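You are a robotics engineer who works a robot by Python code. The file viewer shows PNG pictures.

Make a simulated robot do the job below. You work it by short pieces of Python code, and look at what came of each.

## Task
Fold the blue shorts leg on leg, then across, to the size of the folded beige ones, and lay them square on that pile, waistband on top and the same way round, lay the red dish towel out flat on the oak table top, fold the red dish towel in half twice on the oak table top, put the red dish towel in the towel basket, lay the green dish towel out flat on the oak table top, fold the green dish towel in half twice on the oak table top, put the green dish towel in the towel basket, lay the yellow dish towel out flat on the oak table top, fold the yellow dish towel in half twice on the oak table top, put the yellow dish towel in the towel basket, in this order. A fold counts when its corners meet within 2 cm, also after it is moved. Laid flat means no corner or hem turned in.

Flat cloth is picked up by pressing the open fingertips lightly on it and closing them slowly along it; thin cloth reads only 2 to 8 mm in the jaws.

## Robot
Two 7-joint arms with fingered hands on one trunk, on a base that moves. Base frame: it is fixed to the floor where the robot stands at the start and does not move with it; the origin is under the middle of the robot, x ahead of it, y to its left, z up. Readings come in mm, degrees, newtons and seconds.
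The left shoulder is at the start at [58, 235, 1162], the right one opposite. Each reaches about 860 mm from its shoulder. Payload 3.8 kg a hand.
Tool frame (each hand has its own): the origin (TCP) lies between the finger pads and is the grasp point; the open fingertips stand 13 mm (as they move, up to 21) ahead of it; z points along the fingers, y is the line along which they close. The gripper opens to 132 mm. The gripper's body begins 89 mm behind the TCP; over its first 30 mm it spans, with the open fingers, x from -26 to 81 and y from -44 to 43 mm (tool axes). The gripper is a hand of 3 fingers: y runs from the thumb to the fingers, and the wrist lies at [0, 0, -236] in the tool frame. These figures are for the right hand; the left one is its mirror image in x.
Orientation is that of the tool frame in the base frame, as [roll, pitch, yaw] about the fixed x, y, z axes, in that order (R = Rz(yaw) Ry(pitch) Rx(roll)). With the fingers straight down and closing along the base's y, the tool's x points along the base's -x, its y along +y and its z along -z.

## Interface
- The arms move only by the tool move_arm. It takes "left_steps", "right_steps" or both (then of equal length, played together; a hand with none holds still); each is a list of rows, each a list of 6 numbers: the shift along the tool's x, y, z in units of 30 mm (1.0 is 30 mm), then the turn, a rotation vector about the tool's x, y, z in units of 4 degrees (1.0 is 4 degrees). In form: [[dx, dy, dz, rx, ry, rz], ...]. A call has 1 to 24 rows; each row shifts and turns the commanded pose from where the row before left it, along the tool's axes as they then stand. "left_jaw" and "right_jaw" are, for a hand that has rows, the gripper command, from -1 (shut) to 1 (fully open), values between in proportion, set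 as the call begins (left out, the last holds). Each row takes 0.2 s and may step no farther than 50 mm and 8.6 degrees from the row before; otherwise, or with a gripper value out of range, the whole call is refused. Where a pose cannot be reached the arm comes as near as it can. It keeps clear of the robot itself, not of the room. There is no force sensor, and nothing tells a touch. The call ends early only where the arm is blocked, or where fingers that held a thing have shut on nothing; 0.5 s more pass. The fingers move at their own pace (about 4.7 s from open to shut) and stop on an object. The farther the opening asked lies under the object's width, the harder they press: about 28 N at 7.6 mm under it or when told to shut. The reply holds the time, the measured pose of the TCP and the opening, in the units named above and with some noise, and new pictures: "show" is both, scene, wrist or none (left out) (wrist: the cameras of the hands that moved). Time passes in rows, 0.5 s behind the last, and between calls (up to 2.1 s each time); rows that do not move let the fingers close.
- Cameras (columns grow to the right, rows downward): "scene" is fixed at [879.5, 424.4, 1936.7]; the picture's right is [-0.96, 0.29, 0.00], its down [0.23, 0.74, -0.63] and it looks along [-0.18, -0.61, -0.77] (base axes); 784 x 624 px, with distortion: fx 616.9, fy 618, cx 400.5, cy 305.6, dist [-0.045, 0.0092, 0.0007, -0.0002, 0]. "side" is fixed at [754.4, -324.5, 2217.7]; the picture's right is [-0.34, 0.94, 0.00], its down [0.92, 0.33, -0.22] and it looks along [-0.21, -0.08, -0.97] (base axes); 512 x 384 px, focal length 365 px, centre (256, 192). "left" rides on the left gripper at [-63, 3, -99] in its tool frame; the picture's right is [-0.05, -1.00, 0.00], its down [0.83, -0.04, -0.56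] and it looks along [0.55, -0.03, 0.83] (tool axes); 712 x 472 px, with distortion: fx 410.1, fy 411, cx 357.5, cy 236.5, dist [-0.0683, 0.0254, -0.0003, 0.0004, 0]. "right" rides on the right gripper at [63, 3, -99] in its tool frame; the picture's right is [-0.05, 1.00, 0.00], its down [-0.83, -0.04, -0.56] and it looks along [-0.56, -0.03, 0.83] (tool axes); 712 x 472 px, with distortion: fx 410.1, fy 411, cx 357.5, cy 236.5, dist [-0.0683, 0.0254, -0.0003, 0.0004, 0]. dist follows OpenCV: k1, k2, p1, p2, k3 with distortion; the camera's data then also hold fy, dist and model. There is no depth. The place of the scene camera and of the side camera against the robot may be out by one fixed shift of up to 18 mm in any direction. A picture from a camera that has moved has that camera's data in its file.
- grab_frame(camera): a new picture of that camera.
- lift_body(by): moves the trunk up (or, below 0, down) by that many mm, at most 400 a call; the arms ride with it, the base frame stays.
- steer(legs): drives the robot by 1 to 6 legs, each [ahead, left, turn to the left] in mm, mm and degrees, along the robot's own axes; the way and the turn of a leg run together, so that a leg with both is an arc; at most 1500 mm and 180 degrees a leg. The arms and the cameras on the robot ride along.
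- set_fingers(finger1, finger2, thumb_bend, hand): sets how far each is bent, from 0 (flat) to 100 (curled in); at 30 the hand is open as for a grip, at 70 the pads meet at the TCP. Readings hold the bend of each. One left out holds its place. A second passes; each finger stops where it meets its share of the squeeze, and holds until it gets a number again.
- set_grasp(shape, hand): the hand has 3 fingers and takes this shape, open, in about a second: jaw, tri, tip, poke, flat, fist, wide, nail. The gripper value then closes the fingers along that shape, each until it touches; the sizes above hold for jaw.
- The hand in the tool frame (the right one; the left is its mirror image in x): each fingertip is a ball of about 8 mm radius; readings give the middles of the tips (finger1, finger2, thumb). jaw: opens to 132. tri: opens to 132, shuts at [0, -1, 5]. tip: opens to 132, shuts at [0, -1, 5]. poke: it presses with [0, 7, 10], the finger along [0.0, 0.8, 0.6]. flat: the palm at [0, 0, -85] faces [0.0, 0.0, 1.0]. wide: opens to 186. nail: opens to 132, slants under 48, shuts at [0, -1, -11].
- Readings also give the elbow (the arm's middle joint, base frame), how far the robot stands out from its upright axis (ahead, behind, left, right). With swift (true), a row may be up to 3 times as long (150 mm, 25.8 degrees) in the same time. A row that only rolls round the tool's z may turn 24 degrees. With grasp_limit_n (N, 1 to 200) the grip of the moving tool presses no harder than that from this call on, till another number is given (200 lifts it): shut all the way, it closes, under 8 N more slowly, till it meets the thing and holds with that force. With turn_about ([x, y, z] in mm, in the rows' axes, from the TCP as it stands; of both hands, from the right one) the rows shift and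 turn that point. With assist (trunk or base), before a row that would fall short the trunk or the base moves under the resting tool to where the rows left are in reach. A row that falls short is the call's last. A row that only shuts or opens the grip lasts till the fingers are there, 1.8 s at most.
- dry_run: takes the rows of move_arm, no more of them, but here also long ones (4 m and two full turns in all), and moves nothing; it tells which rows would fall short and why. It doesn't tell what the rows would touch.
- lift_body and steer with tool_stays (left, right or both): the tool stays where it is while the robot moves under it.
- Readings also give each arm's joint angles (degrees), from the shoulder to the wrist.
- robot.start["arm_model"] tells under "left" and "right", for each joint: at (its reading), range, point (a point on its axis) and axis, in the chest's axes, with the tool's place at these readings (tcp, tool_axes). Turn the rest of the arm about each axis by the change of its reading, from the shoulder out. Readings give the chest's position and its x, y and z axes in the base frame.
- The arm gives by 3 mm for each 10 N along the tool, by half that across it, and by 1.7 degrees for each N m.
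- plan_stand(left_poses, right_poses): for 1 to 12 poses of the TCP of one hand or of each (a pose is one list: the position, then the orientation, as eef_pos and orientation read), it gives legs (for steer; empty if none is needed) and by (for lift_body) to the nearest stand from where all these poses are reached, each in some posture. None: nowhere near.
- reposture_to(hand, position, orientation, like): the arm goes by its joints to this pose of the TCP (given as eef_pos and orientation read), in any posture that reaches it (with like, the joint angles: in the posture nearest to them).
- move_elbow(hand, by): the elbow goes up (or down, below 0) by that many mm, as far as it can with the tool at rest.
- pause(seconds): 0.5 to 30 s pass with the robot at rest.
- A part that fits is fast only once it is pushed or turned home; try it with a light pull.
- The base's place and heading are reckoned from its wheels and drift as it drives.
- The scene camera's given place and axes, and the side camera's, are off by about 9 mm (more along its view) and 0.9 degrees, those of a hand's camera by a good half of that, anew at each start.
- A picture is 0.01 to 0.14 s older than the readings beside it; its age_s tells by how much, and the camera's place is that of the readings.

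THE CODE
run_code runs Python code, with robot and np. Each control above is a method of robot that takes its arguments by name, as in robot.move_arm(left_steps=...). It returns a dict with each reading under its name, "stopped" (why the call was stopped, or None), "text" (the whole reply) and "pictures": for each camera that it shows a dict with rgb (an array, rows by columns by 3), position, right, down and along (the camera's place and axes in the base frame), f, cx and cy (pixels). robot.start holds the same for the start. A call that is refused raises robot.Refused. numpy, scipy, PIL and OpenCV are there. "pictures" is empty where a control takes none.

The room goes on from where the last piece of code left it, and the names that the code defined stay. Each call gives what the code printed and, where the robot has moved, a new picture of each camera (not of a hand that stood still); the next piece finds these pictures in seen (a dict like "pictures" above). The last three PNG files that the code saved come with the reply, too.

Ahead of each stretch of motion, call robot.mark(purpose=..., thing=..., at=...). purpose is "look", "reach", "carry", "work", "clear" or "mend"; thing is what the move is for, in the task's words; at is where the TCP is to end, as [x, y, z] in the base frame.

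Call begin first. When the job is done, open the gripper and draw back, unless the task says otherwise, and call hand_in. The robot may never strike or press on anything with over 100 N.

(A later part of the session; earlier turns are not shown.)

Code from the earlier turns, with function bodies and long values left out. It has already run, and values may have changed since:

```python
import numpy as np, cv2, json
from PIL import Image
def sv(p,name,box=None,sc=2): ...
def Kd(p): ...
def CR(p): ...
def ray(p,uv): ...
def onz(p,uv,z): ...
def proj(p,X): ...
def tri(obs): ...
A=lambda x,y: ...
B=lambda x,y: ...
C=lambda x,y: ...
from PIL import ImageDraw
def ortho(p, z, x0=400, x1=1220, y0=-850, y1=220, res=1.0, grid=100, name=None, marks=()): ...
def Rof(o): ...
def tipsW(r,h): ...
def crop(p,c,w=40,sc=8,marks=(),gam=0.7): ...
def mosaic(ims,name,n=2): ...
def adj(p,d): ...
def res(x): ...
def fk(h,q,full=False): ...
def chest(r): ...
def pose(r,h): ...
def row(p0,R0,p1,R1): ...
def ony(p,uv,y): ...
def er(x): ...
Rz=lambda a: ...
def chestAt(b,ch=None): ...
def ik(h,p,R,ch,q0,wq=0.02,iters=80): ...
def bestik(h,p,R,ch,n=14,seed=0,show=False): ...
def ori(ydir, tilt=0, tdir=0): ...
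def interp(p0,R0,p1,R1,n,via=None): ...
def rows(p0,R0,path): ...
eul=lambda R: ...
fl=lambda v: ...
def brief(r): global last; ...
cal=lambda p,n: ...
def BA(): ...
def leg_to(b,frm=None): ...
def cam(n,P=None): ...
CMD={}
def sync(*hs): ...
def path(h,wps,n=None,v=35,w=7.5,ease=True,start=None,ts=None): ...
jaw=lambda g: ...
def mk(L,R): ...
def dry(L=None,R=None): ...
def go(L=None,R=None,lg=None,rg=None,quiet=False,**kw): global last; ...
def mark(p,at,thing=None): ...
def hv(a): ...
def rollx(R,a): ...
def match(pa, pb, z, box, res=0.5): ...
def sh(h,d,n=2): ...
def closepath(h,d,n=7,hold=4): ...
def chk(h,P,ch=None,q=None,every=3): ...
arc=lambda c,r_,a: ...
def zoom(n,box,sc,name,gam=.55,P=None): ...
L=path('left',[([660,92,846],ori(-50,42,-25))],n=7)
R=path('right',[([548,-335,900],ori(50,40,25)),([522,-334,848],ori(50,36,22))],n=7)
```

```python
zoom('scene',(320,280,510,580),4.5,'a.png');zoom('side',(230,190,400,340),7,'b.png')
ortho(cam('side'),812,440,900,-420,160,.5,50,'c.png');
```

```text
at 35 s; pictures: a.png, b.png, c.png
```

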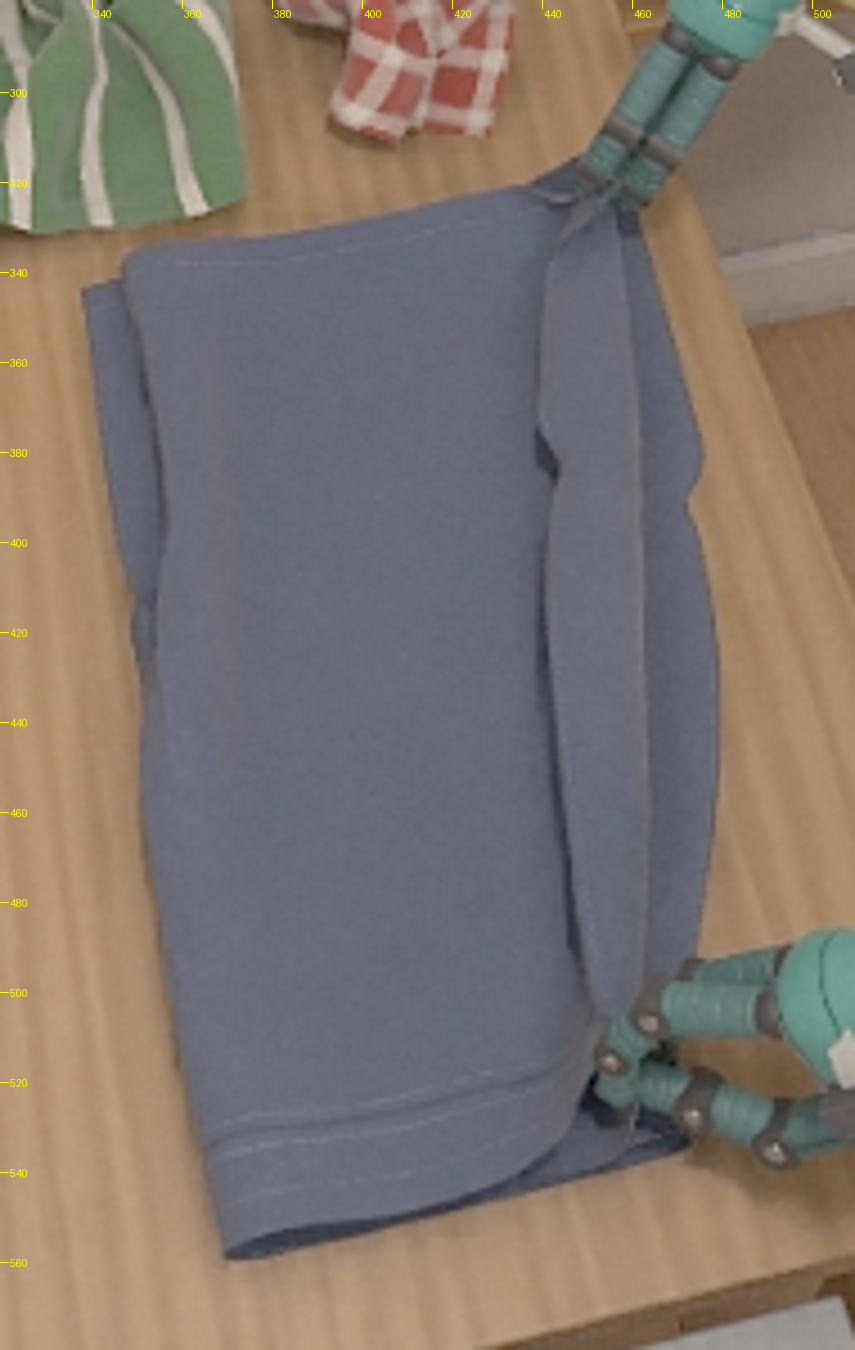

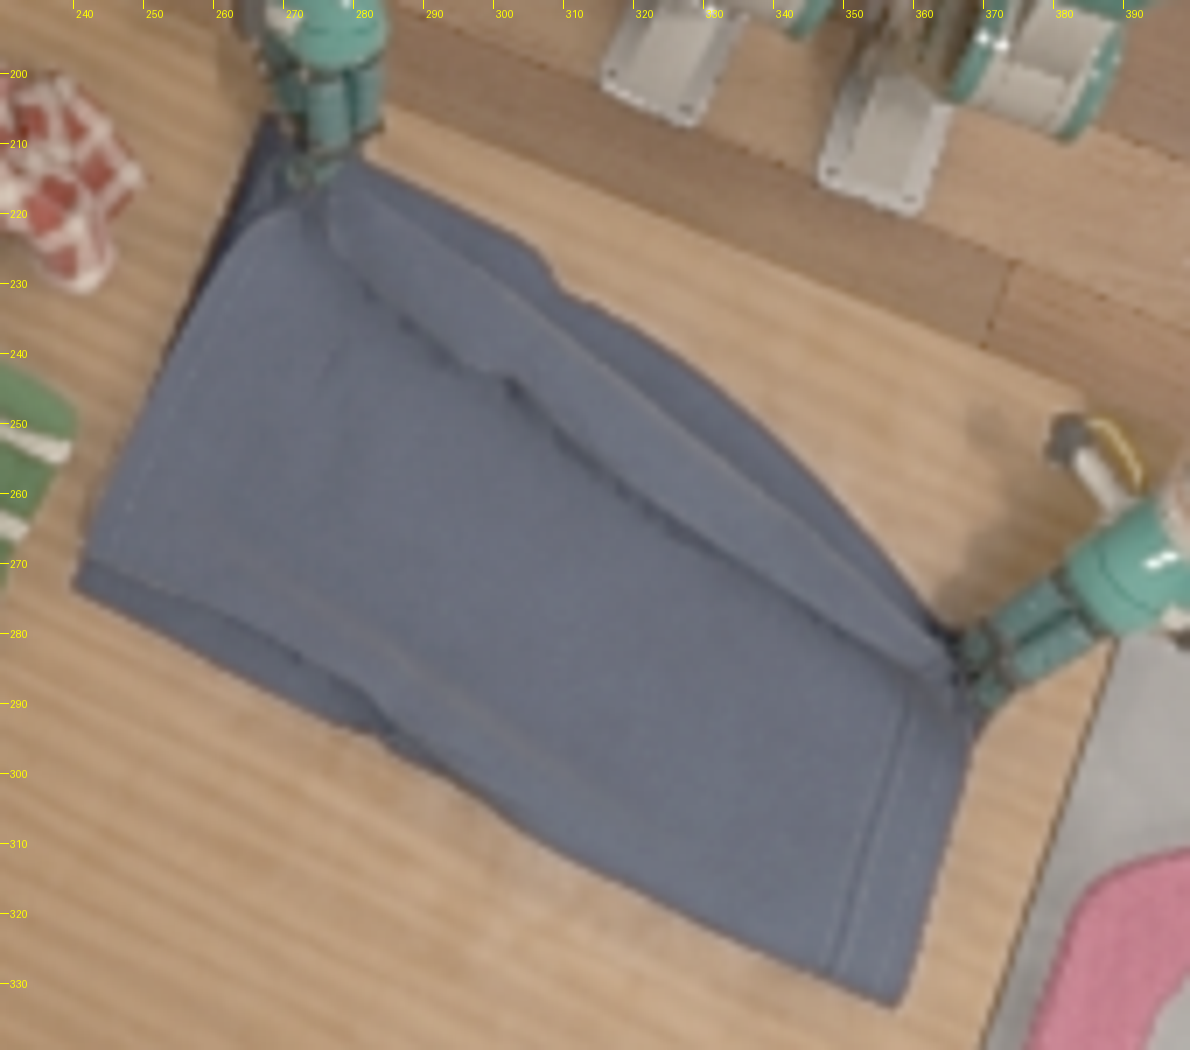

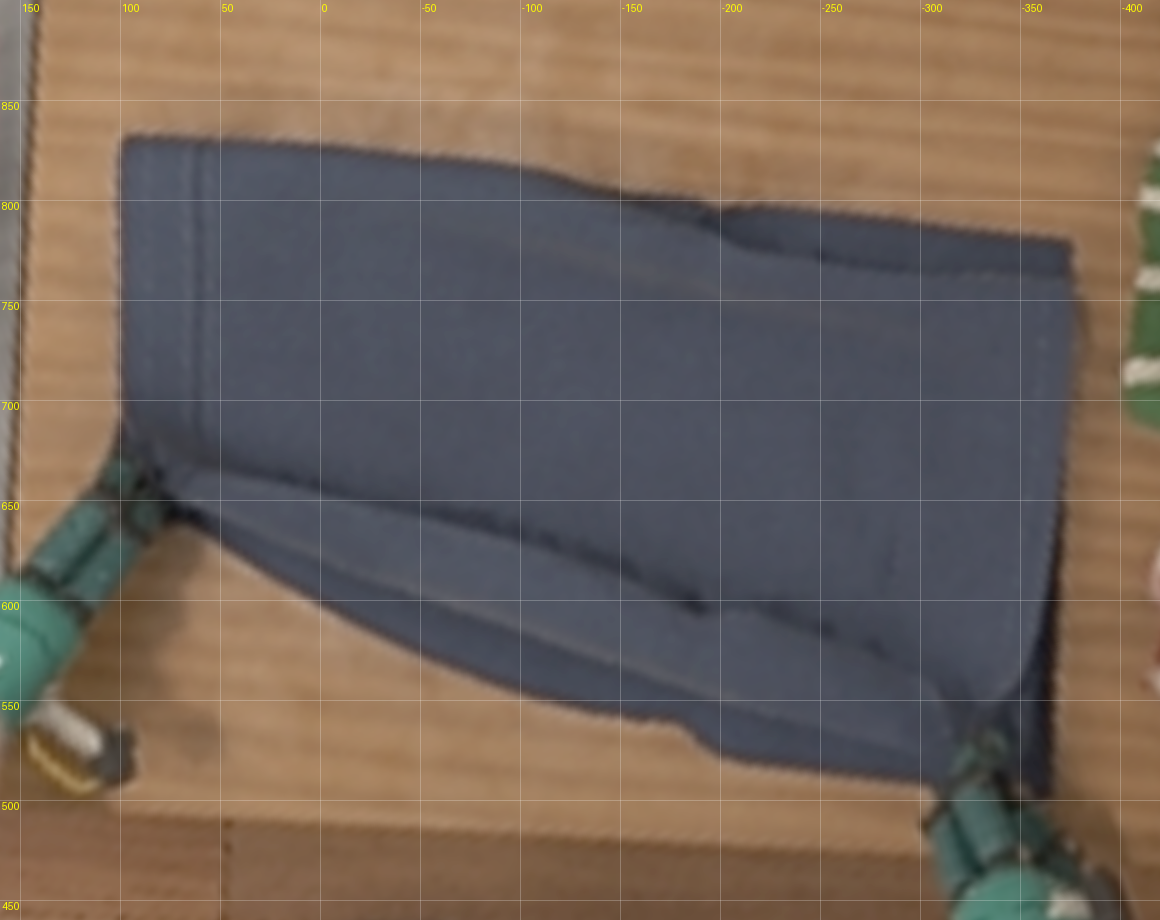

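```python
L=path('left',[([662,92,850],ori(-50,42,-25)),([653,95,834],ori(-50,40,-25))],n=16)
R=path('right',[([560,-336,905],ori(50,40,25)),([625,-339,975],ori(50,44,25)),([575,-335,905],ori(50,42,25)),([540,-333,836],ori(50,38,25))],n=16)
if dry(L,R):
    mark('mend',[540,-333,836]);r=go(L,R)
def fresh(*ns):
    for n in ns or('scene','side'):
        seen[n]=robot.grab_frame(camera=n)['pictures'][n]
fresh()
zoom('scene',(320,280,510,580),4.5,'a.png');ortho(cam('side'),812,440,900,-420,160,.5,50,'c.png');
```

```text
every row is in reach
t 39.1 stopped None base [138.4, 33.1, -3.3] chest [150.7, 29.7, 1149.3] trunk [-444.0, 38.0]
  left [651.7, 95.4, 834.3] [142.8, -15.8, 45.6] gap 0.0 q [  78.   58.  -79.  122. -149.   62. -129.] el [ 468.  445. 1089.]
  right [539.2, -332.2, 836.5] [144.5, 15.3, 135.1] gap 0.0 q [ 72. 105. -93. 129.  37. -18.  27.] el [ 221. -525. 1217.]
  err left [-1.3  0.4  0.3] [0.1 0.  0.3] gap 0.0 tipz [827.3 844.1 834.5]
  err right [-0.8  0.8  0.5] [-0.  -0.3 -0. ] gap 0.0 tipz [829.2 838.  835.3]
at 39 s; pictures: scene, right, left, side, a.png, c.png
```

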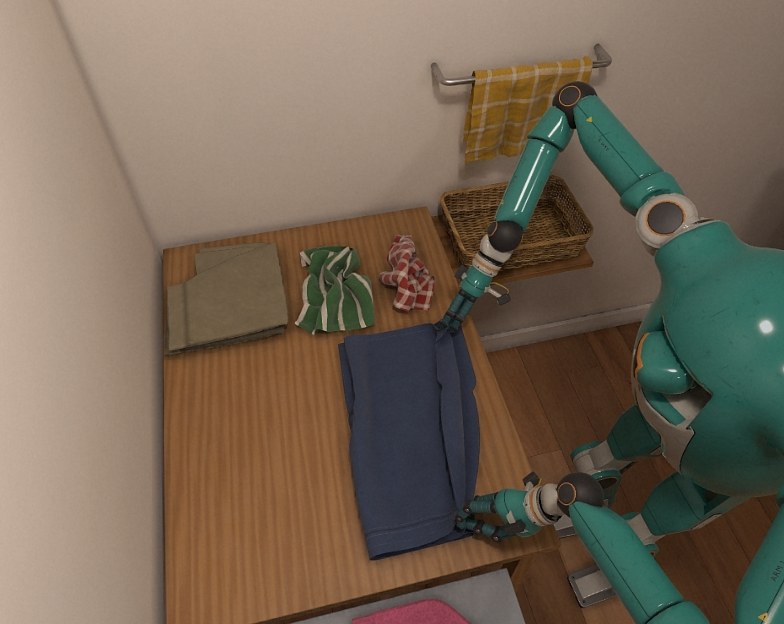

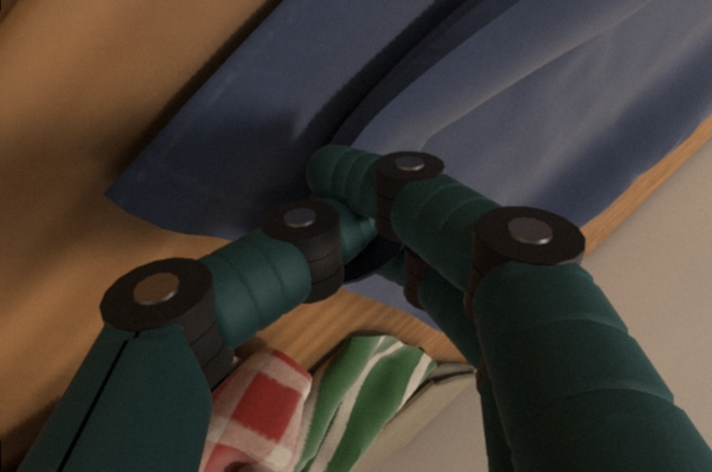

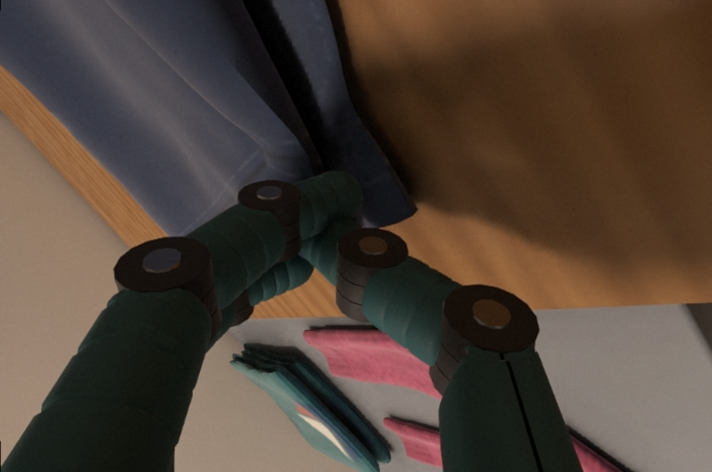

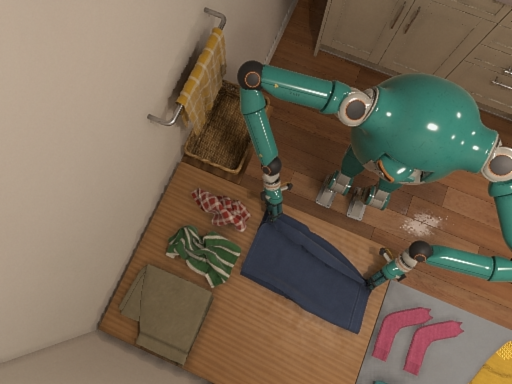

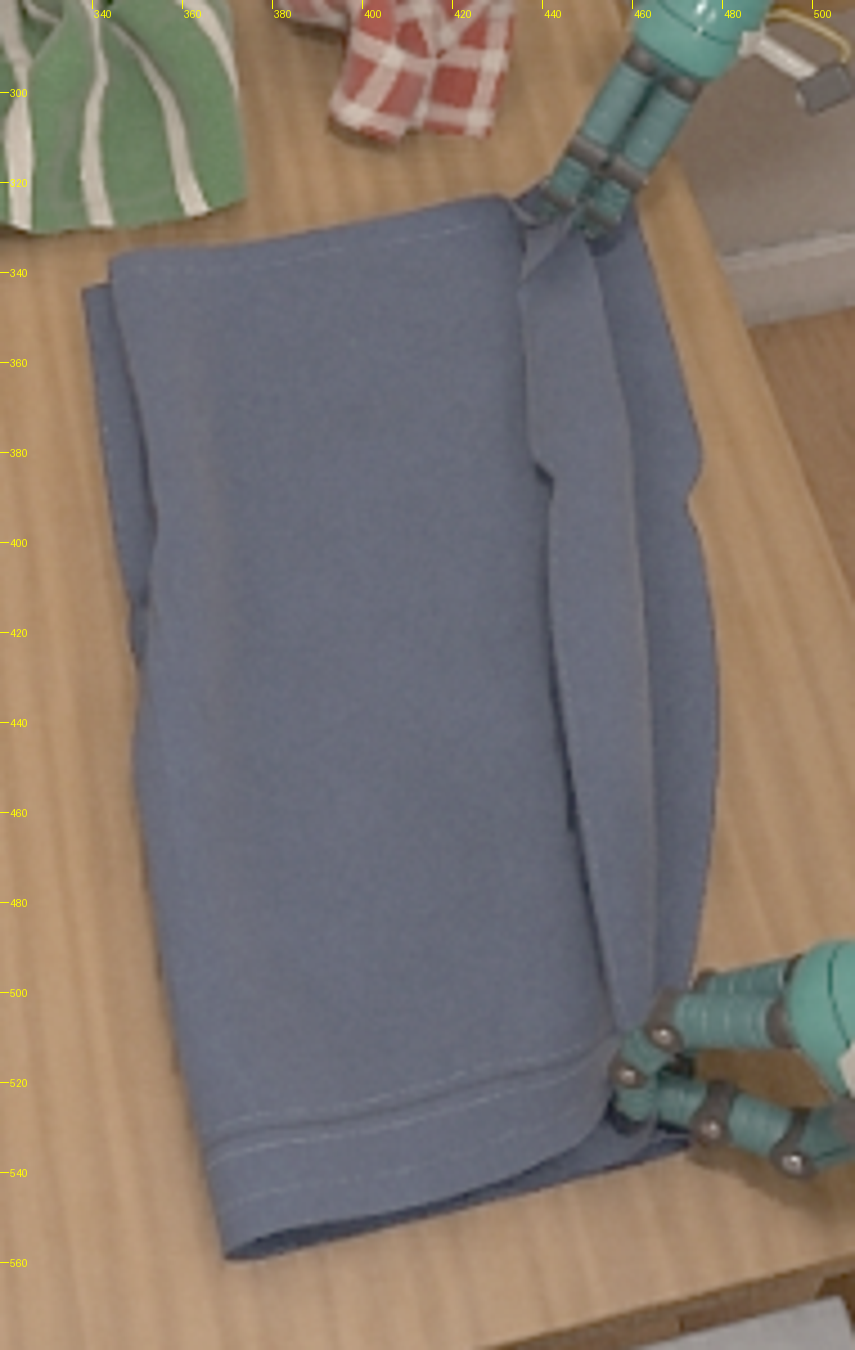

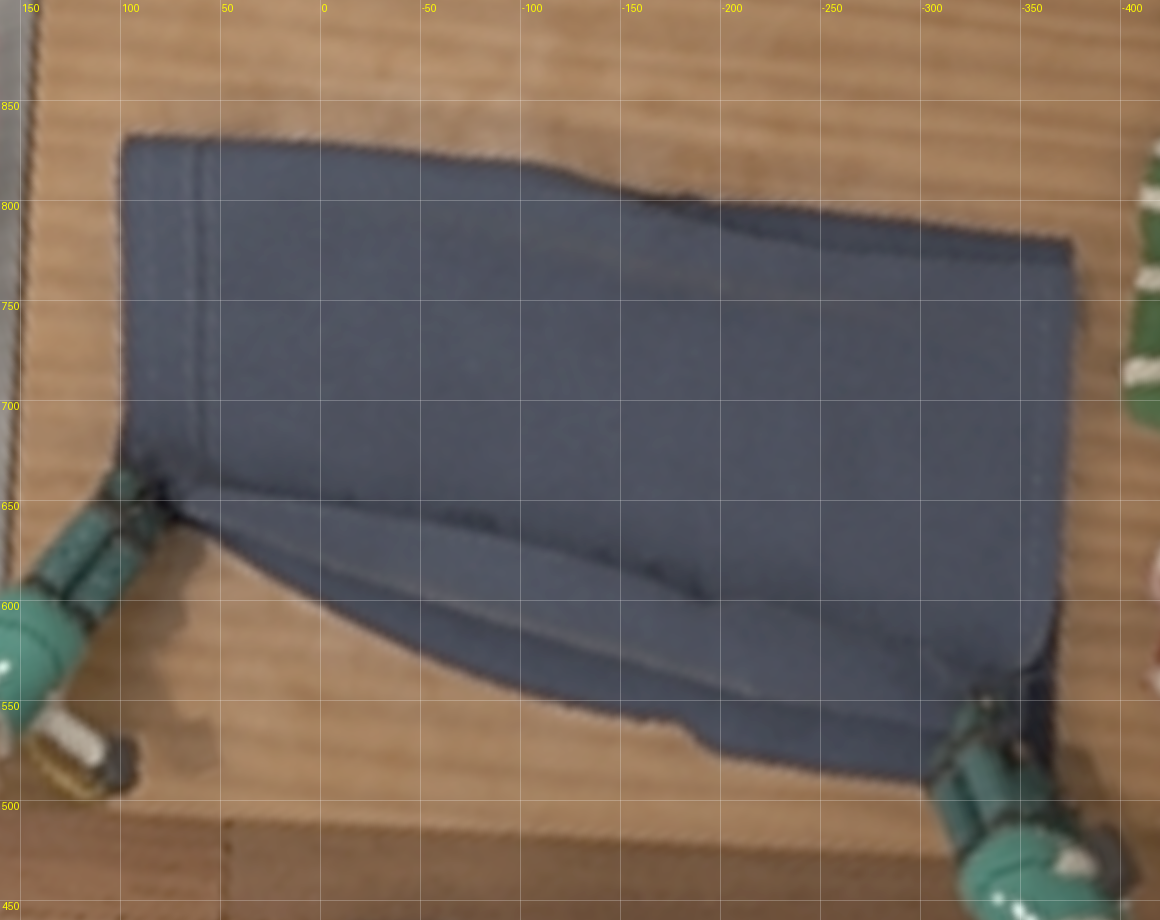

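```python
hold=lambda h,n:[CMD[h]]*n
L=hold('left',5)+path('left',[([622,108,842],ori(-50,36,-25)),([600,118,880],ori(-50,30,-25))],n=8)
R=hold('right',5)+path('right',[([497,-352,842],ori(50,32,25)),([478,-358,885],ori(50,24,25))],n=8)
if dry(L,R):
    mark('clear',[478,-358,885]);r=go(L,R,lg=30,rg=30)
fresh()
zoom('scene',(320,280,510,580),4.5,'a.png');ortho(cam('side'),812,440,900,-420,160,.5,50,'c.png');
```

```text
every row is in reach
t 42.9 stopped None base [138.4, 33.1, -3.3] chest [150.7, 29.8, 1149.3] trunk [-444.0, 38.0]
  left [598.9, 119.0, 881.1] [152.2, -12.3, 43.0] gap 30.0 q [  85.   65.  -77.  132. -130.   70. -132.] el [ 464.  462. 1138.]
  right [476.8, -356.8, 885.8] [157.9, 10.0, 138.1] gap 31.2 q [ 78. 117. -88. 136.  81. -35. -11.] el [ 164. -516. 1258.]
  err left [-1.1  1.   1.1] [-0.1 -0.2 -0. ] gap 30.0 tipz [884.6 890.  867.2]
  err right [-1.2  1.2  0.8] [ 0.  -0.2  0. ] gap 31.2 tipz [887.3 891.7 873.5]
at 43 s; pictures: scene, right, left, side, a.png, c.png
```

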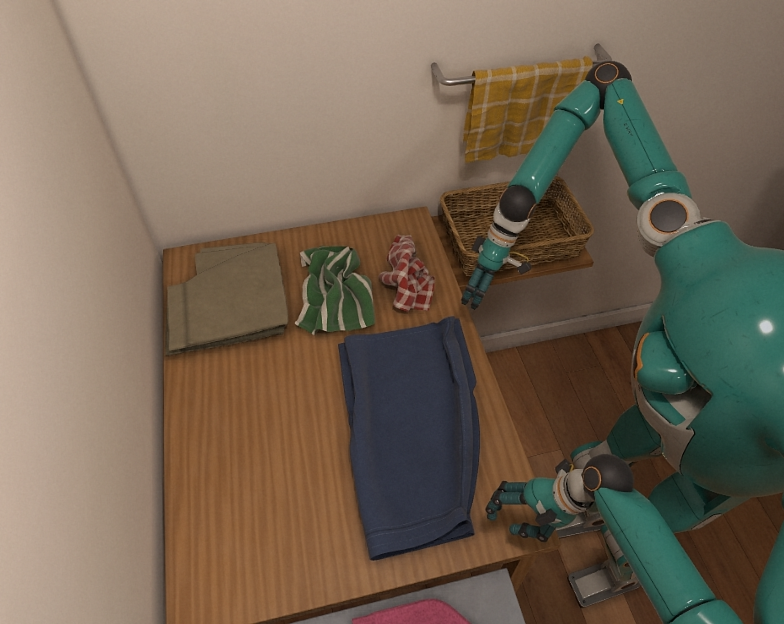

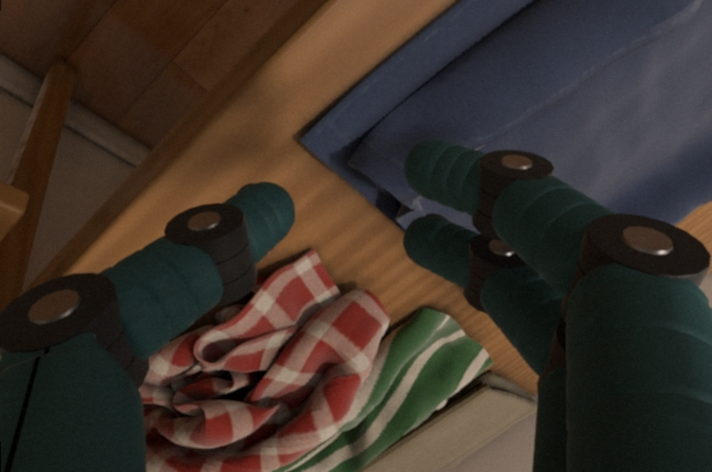

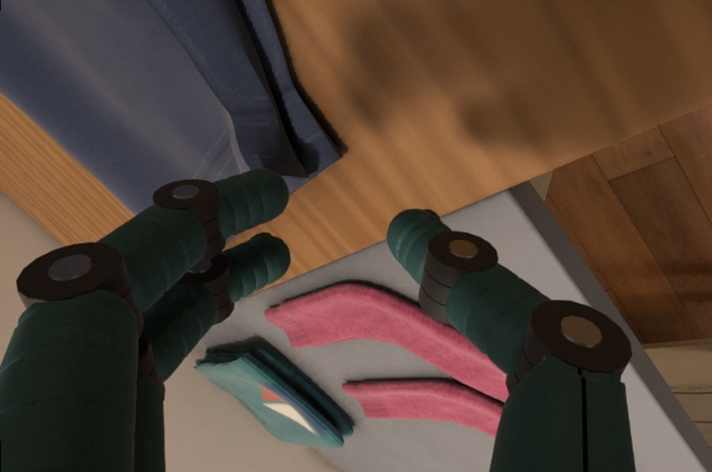

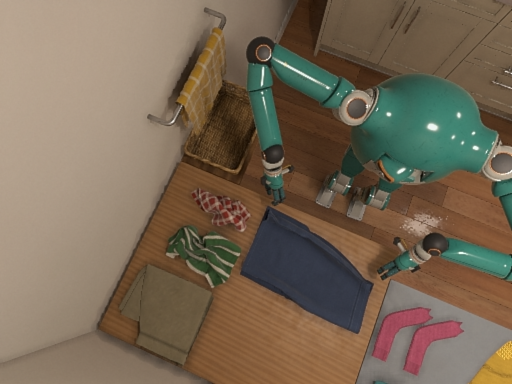

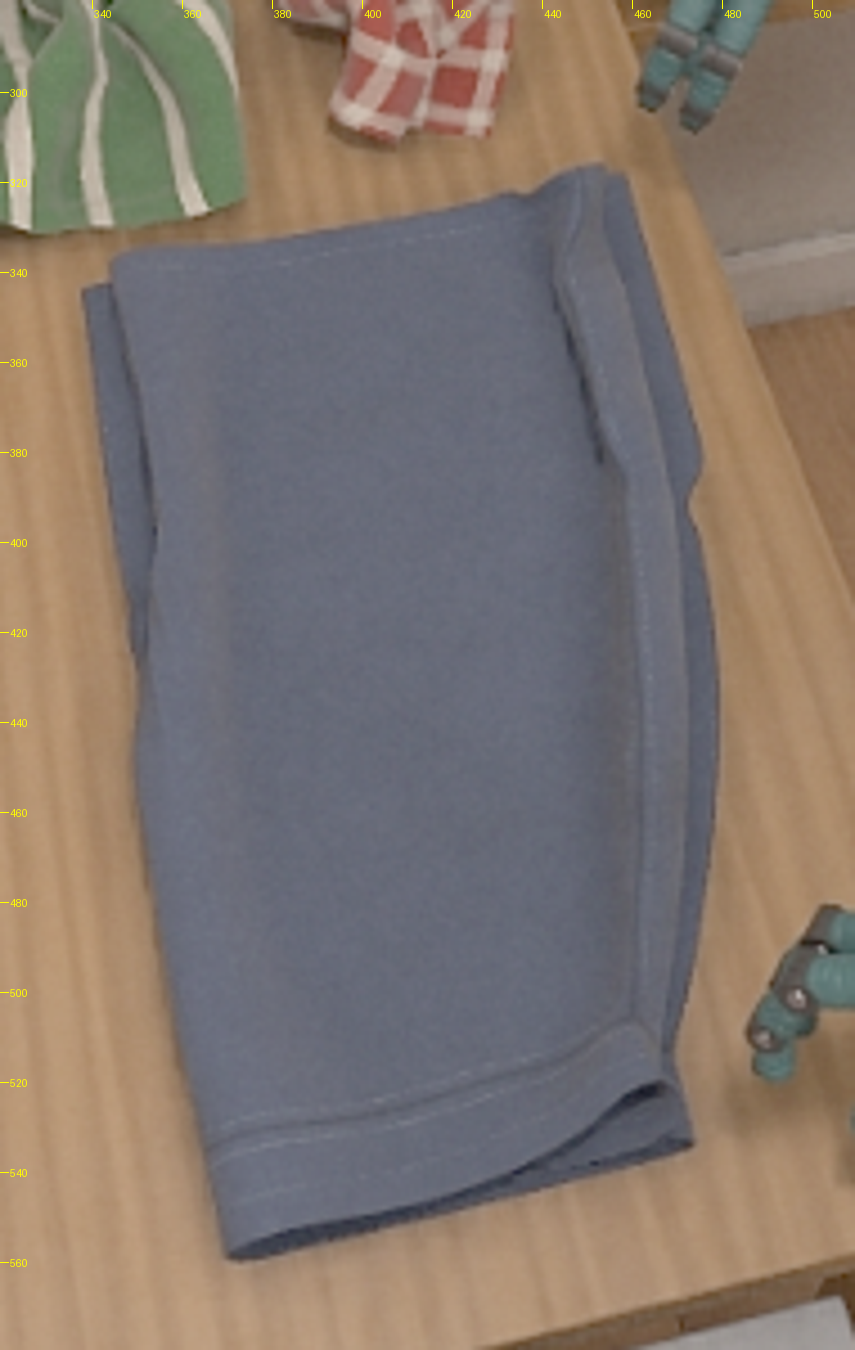

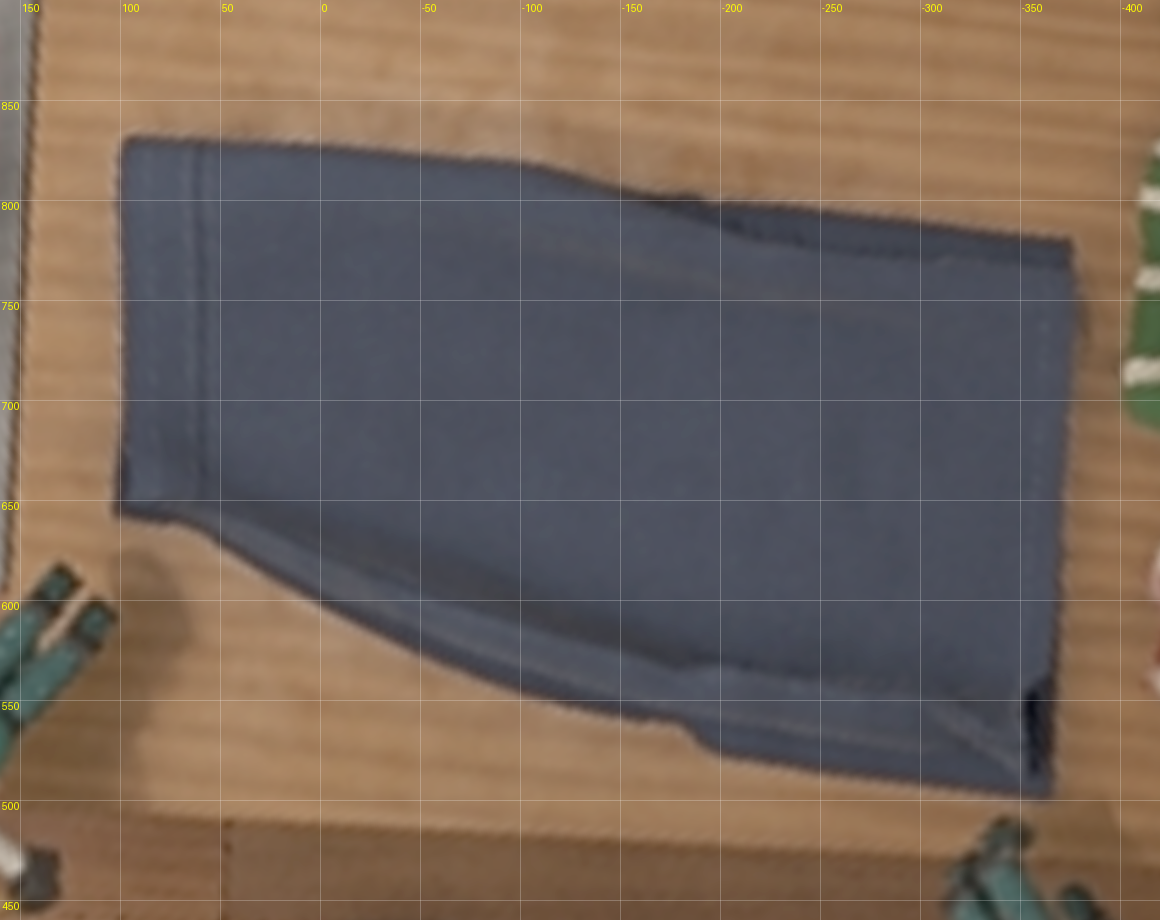

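```python
fresh('scene','side','right','left')
zoom('scene',(400,295,510,550),5.5,'a.png');zoom('right',(260,0,712,300),3,'b.png',.45);zoom('left',(0,0,400,260),3,'c.png',.45)
```

```text
at 43 s; pictures: a.png, b.png, c.png
```

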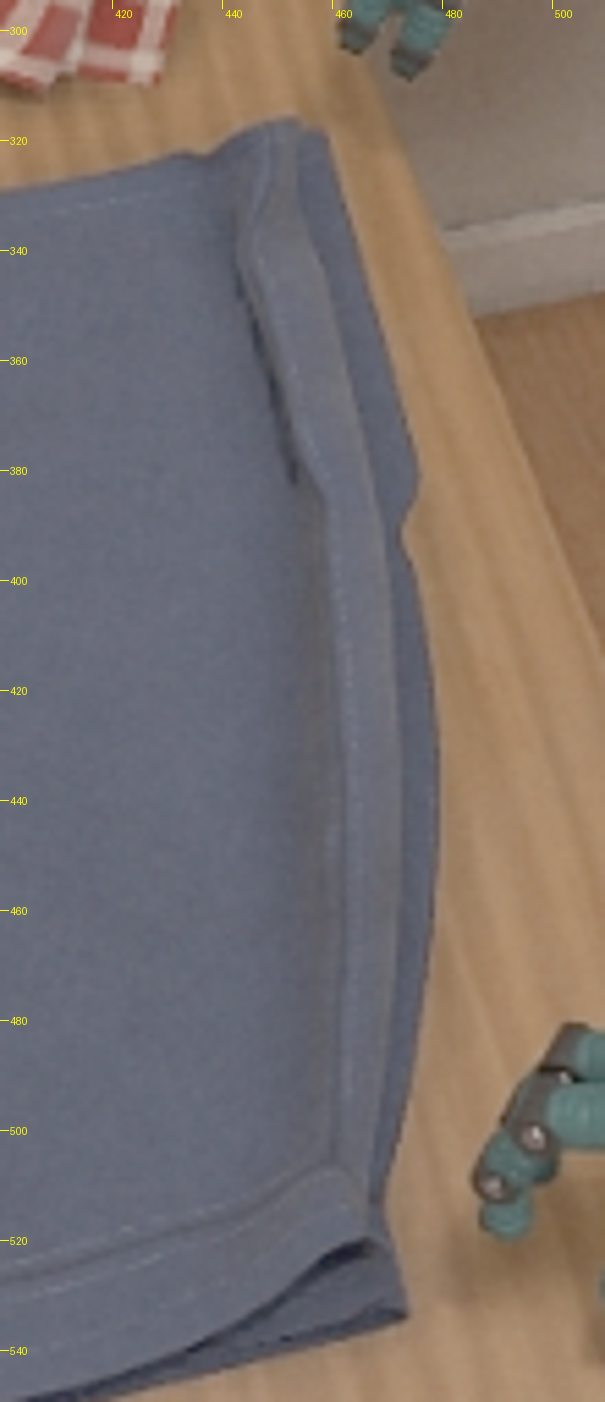

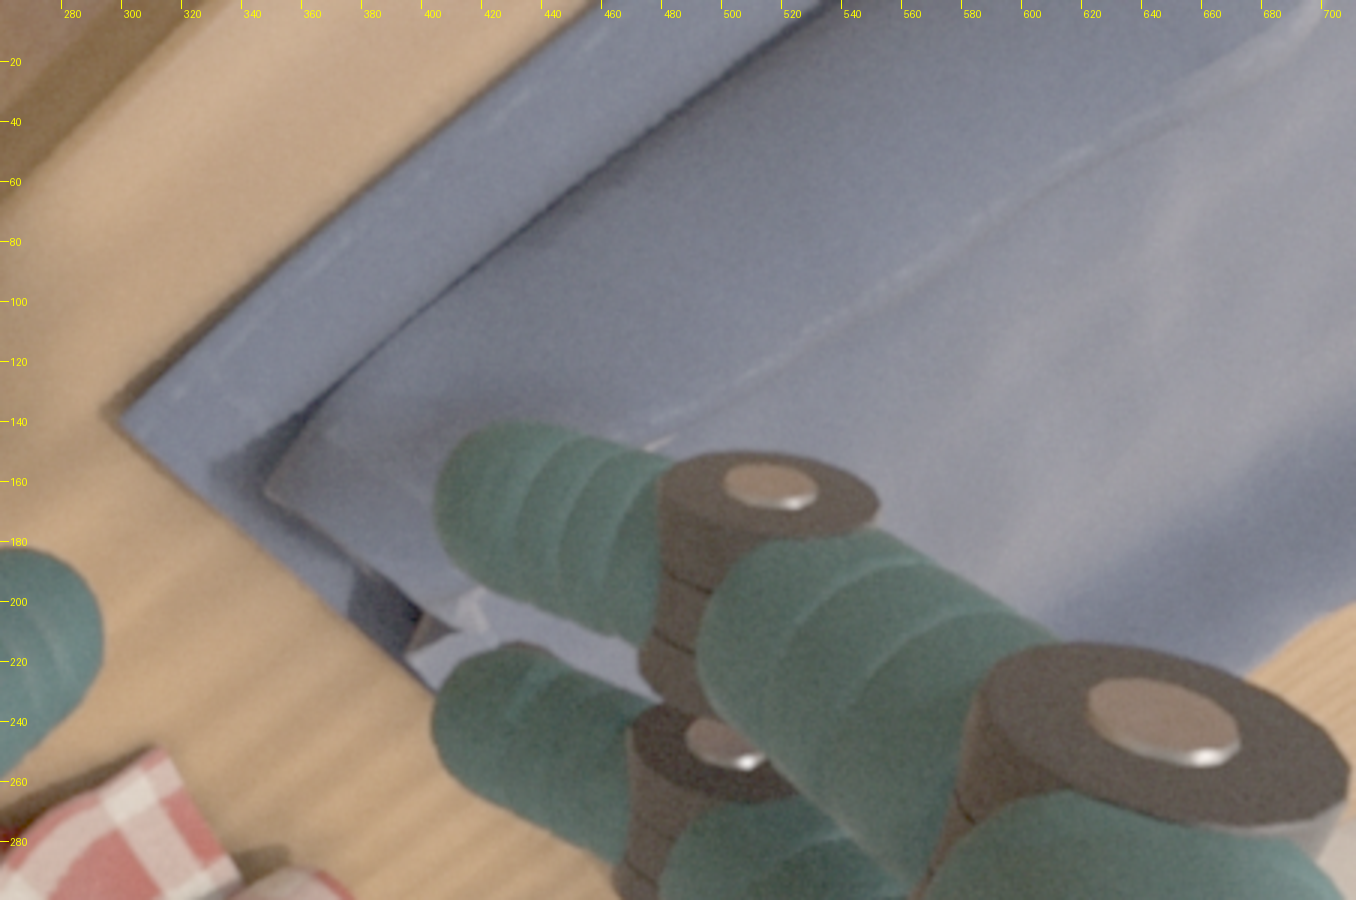

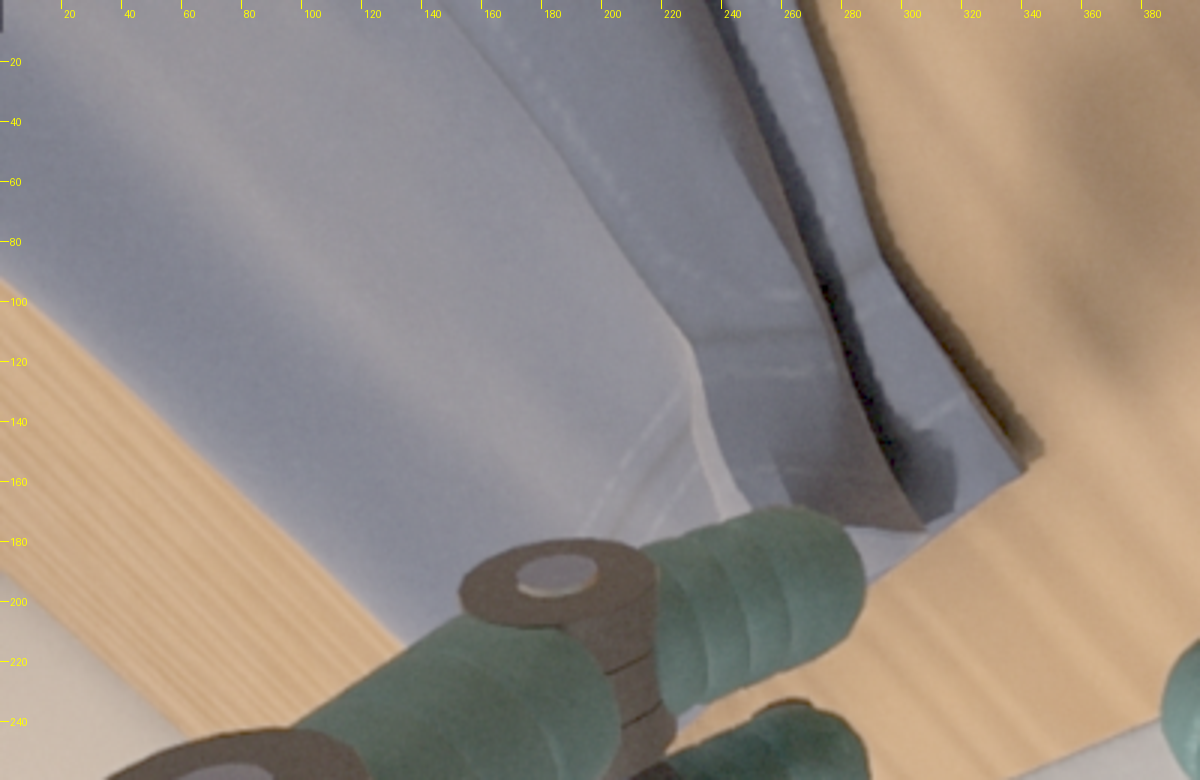

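```python
Lo=ori(66);Ro=ori(86)
L=path('left',[([645,55,885],ori(20,12,-25)),([668,-15,865],Lo),([666,-16,833],Lo)],n=19)
R=path('right',[([545,-320,890],ori(70,10,25)),([598,-280,865],Ro),([596,-280,831],Ro)],n=19)
L2=path('left',[([632,-1,832],Lo),([598,14,828],Lo),([580,22,832],Lo),([570,28,875],Lo)],n=11,start=L[-1])
R2=path('right',[([550,-278,830],Ro),([505,-276,825],Ro),([485,-275,829],Ro),([478,-275,875],Ro)],n=11,start=R[-1])
chk('left',L+L2,every=6);chk('right',R+R2,every=6)
if dry(L,R):
    mark('reach',R[-1][0]);r=go(L,R,lg=100,rg=100)
```

```text
left 5 0 [626.  90. 885.] [  87.   53.  -70.  117. -117.   81. -104.] el [ 497.  408. 1121.]
   left 11 0 [650.  43. 884.] [  89.   40.  -65.   97. -107.   88.  -74.] el [ 519.  341. 1105.]
   left 17 0 [667. -16. 853.] [  91.   24.  -65.   70. -105.   92.  -47.] el [ 525.  247. 1087.]
   left 23 0 [609.   9. 829.] [  85.   30.  -66.   89. -107.   92.  -36.] el [ 518.  294. 1064.]
   left 29 0 [570.  28. 875.] [  86.   36.  -63.  103. -102.   97.  -28.] el [ 519.  321. 1082.]
   right 5 0 [ 520. -335.  890.] [ 84. 104. -82. 128.  88. -53. -20.] el [ 236. -520. 1230.]
   right 11 0 [ 573. -300.  885.] [ 89.  86. -81. 114.  91. -68. -31.] el [ 329. -494. 1200.]
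   right 17 0 [ 597. -280.  839.] [ 89.  74. -84. 104.  90. -72. -40.] el [ 381. -464. 1170.]
   right 23 0 [ 525. -277.  827.] [ 85.  81. -86. 120.  84. -68. -30.] el [ 345. -487. 1177.]
   right 29 0 [ 478. -275.  875.] [ 89.  90. -83. 132.  88. -72. -27.] el [ 309. -502. 1207.]
every row is in reach
t 47.1 stopped None base [138.4, 33.1, -3.3] chest [151.1, 29.5, 1148.5] trunk [-444.0, 38.0]
  left [665.0, -15.4, 833.5] [179.8, 0.1, 156.3] gap 100.2 q [  90.   23.  -66.   70. -106.   90.  -46.] el [ 523.  248. 1077.]
  right [595.7, -279.5, 831.5] [-180.0, 0.2, 175.9] gap 99.1 q [ 88.  74. -84. 104.  89. -71. -39.] el [ 381. -464. 1165.]
  err left [-1.   0.6  0.5] [ 0.1 -0.2  0.3] gap 100.2 tipz [827.6 827.7 829.3]
  err right [-0.3  0.5  0.5] [-0.  -0.2 -0.1] gap 99.1 tipz [827.  825.7 827.4]
at 47 s; pictures: scene, right, left, side
```

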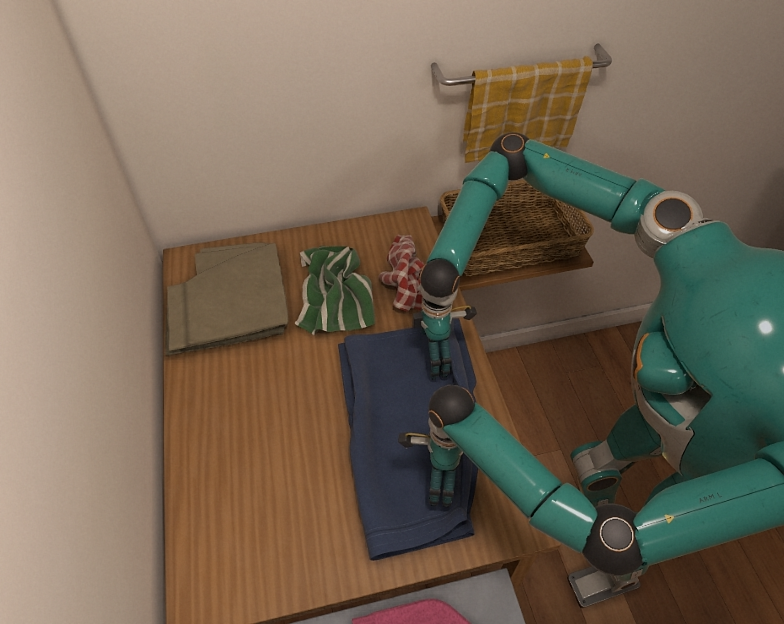

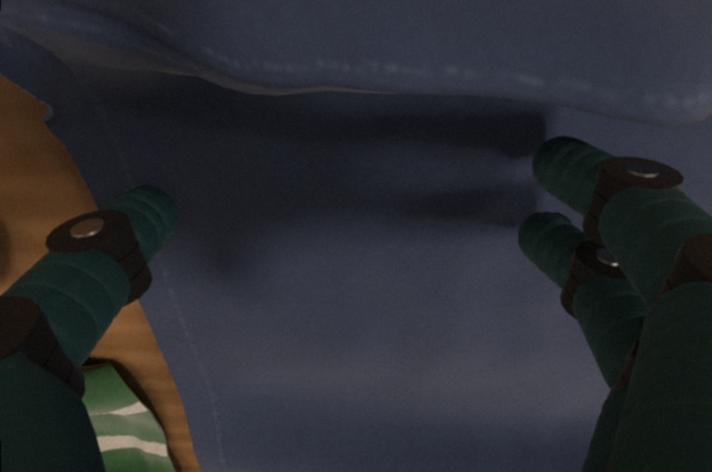

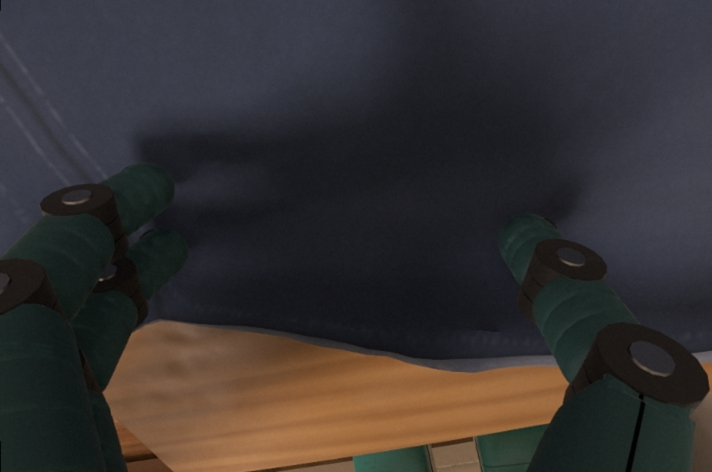

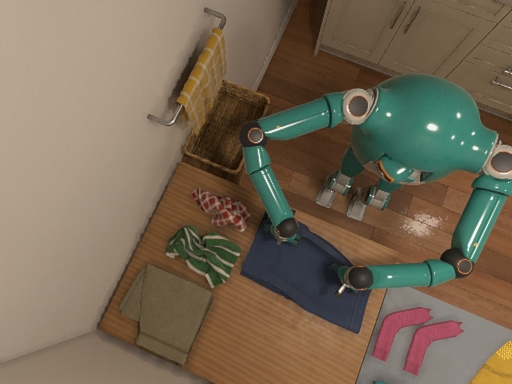

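```python
mark('work',R2[-1][0]);r=go(L2,R2)
fresh()
zoom('scene',(320,280,510,580),4.5,'a.png');ortho(cam('side'),812,440,900,-420,160,.5,50,'c.png');
```

```text
t 49.8 stopped None base [138.4, 33.1, -3.3] chest [151.4, 29.4, 1148.0] trunk [-444.0, 38.0]
  left [569.1, 28.6, 876.0] [179.8, 0.2, 156.2] gap 100.2 q [  87.   36.  -63.  103. -102.   97.  -28.] el [ 520.  322. 1083.]
  right [477.1, -274.3, 875.9] [-179.9, 0.0, 175.8] gap 99.1 q [ 89.  90. -82. 132.  88. -72. -26.] el [ 309. -503. 1205.]
  err left [-0.9  0.6  1. ] [ 0.1 -0.3  0.2] gap 100.2 tipz [870.1 870.2 871.8]
  err right [-0.9  0.7  0.9] [-0.1  0.  -0.2] gap 99.1 tipz [871.3 870.  871.9]
at 50 s; pictures: scene, right, left, side, a.png, c.png
```

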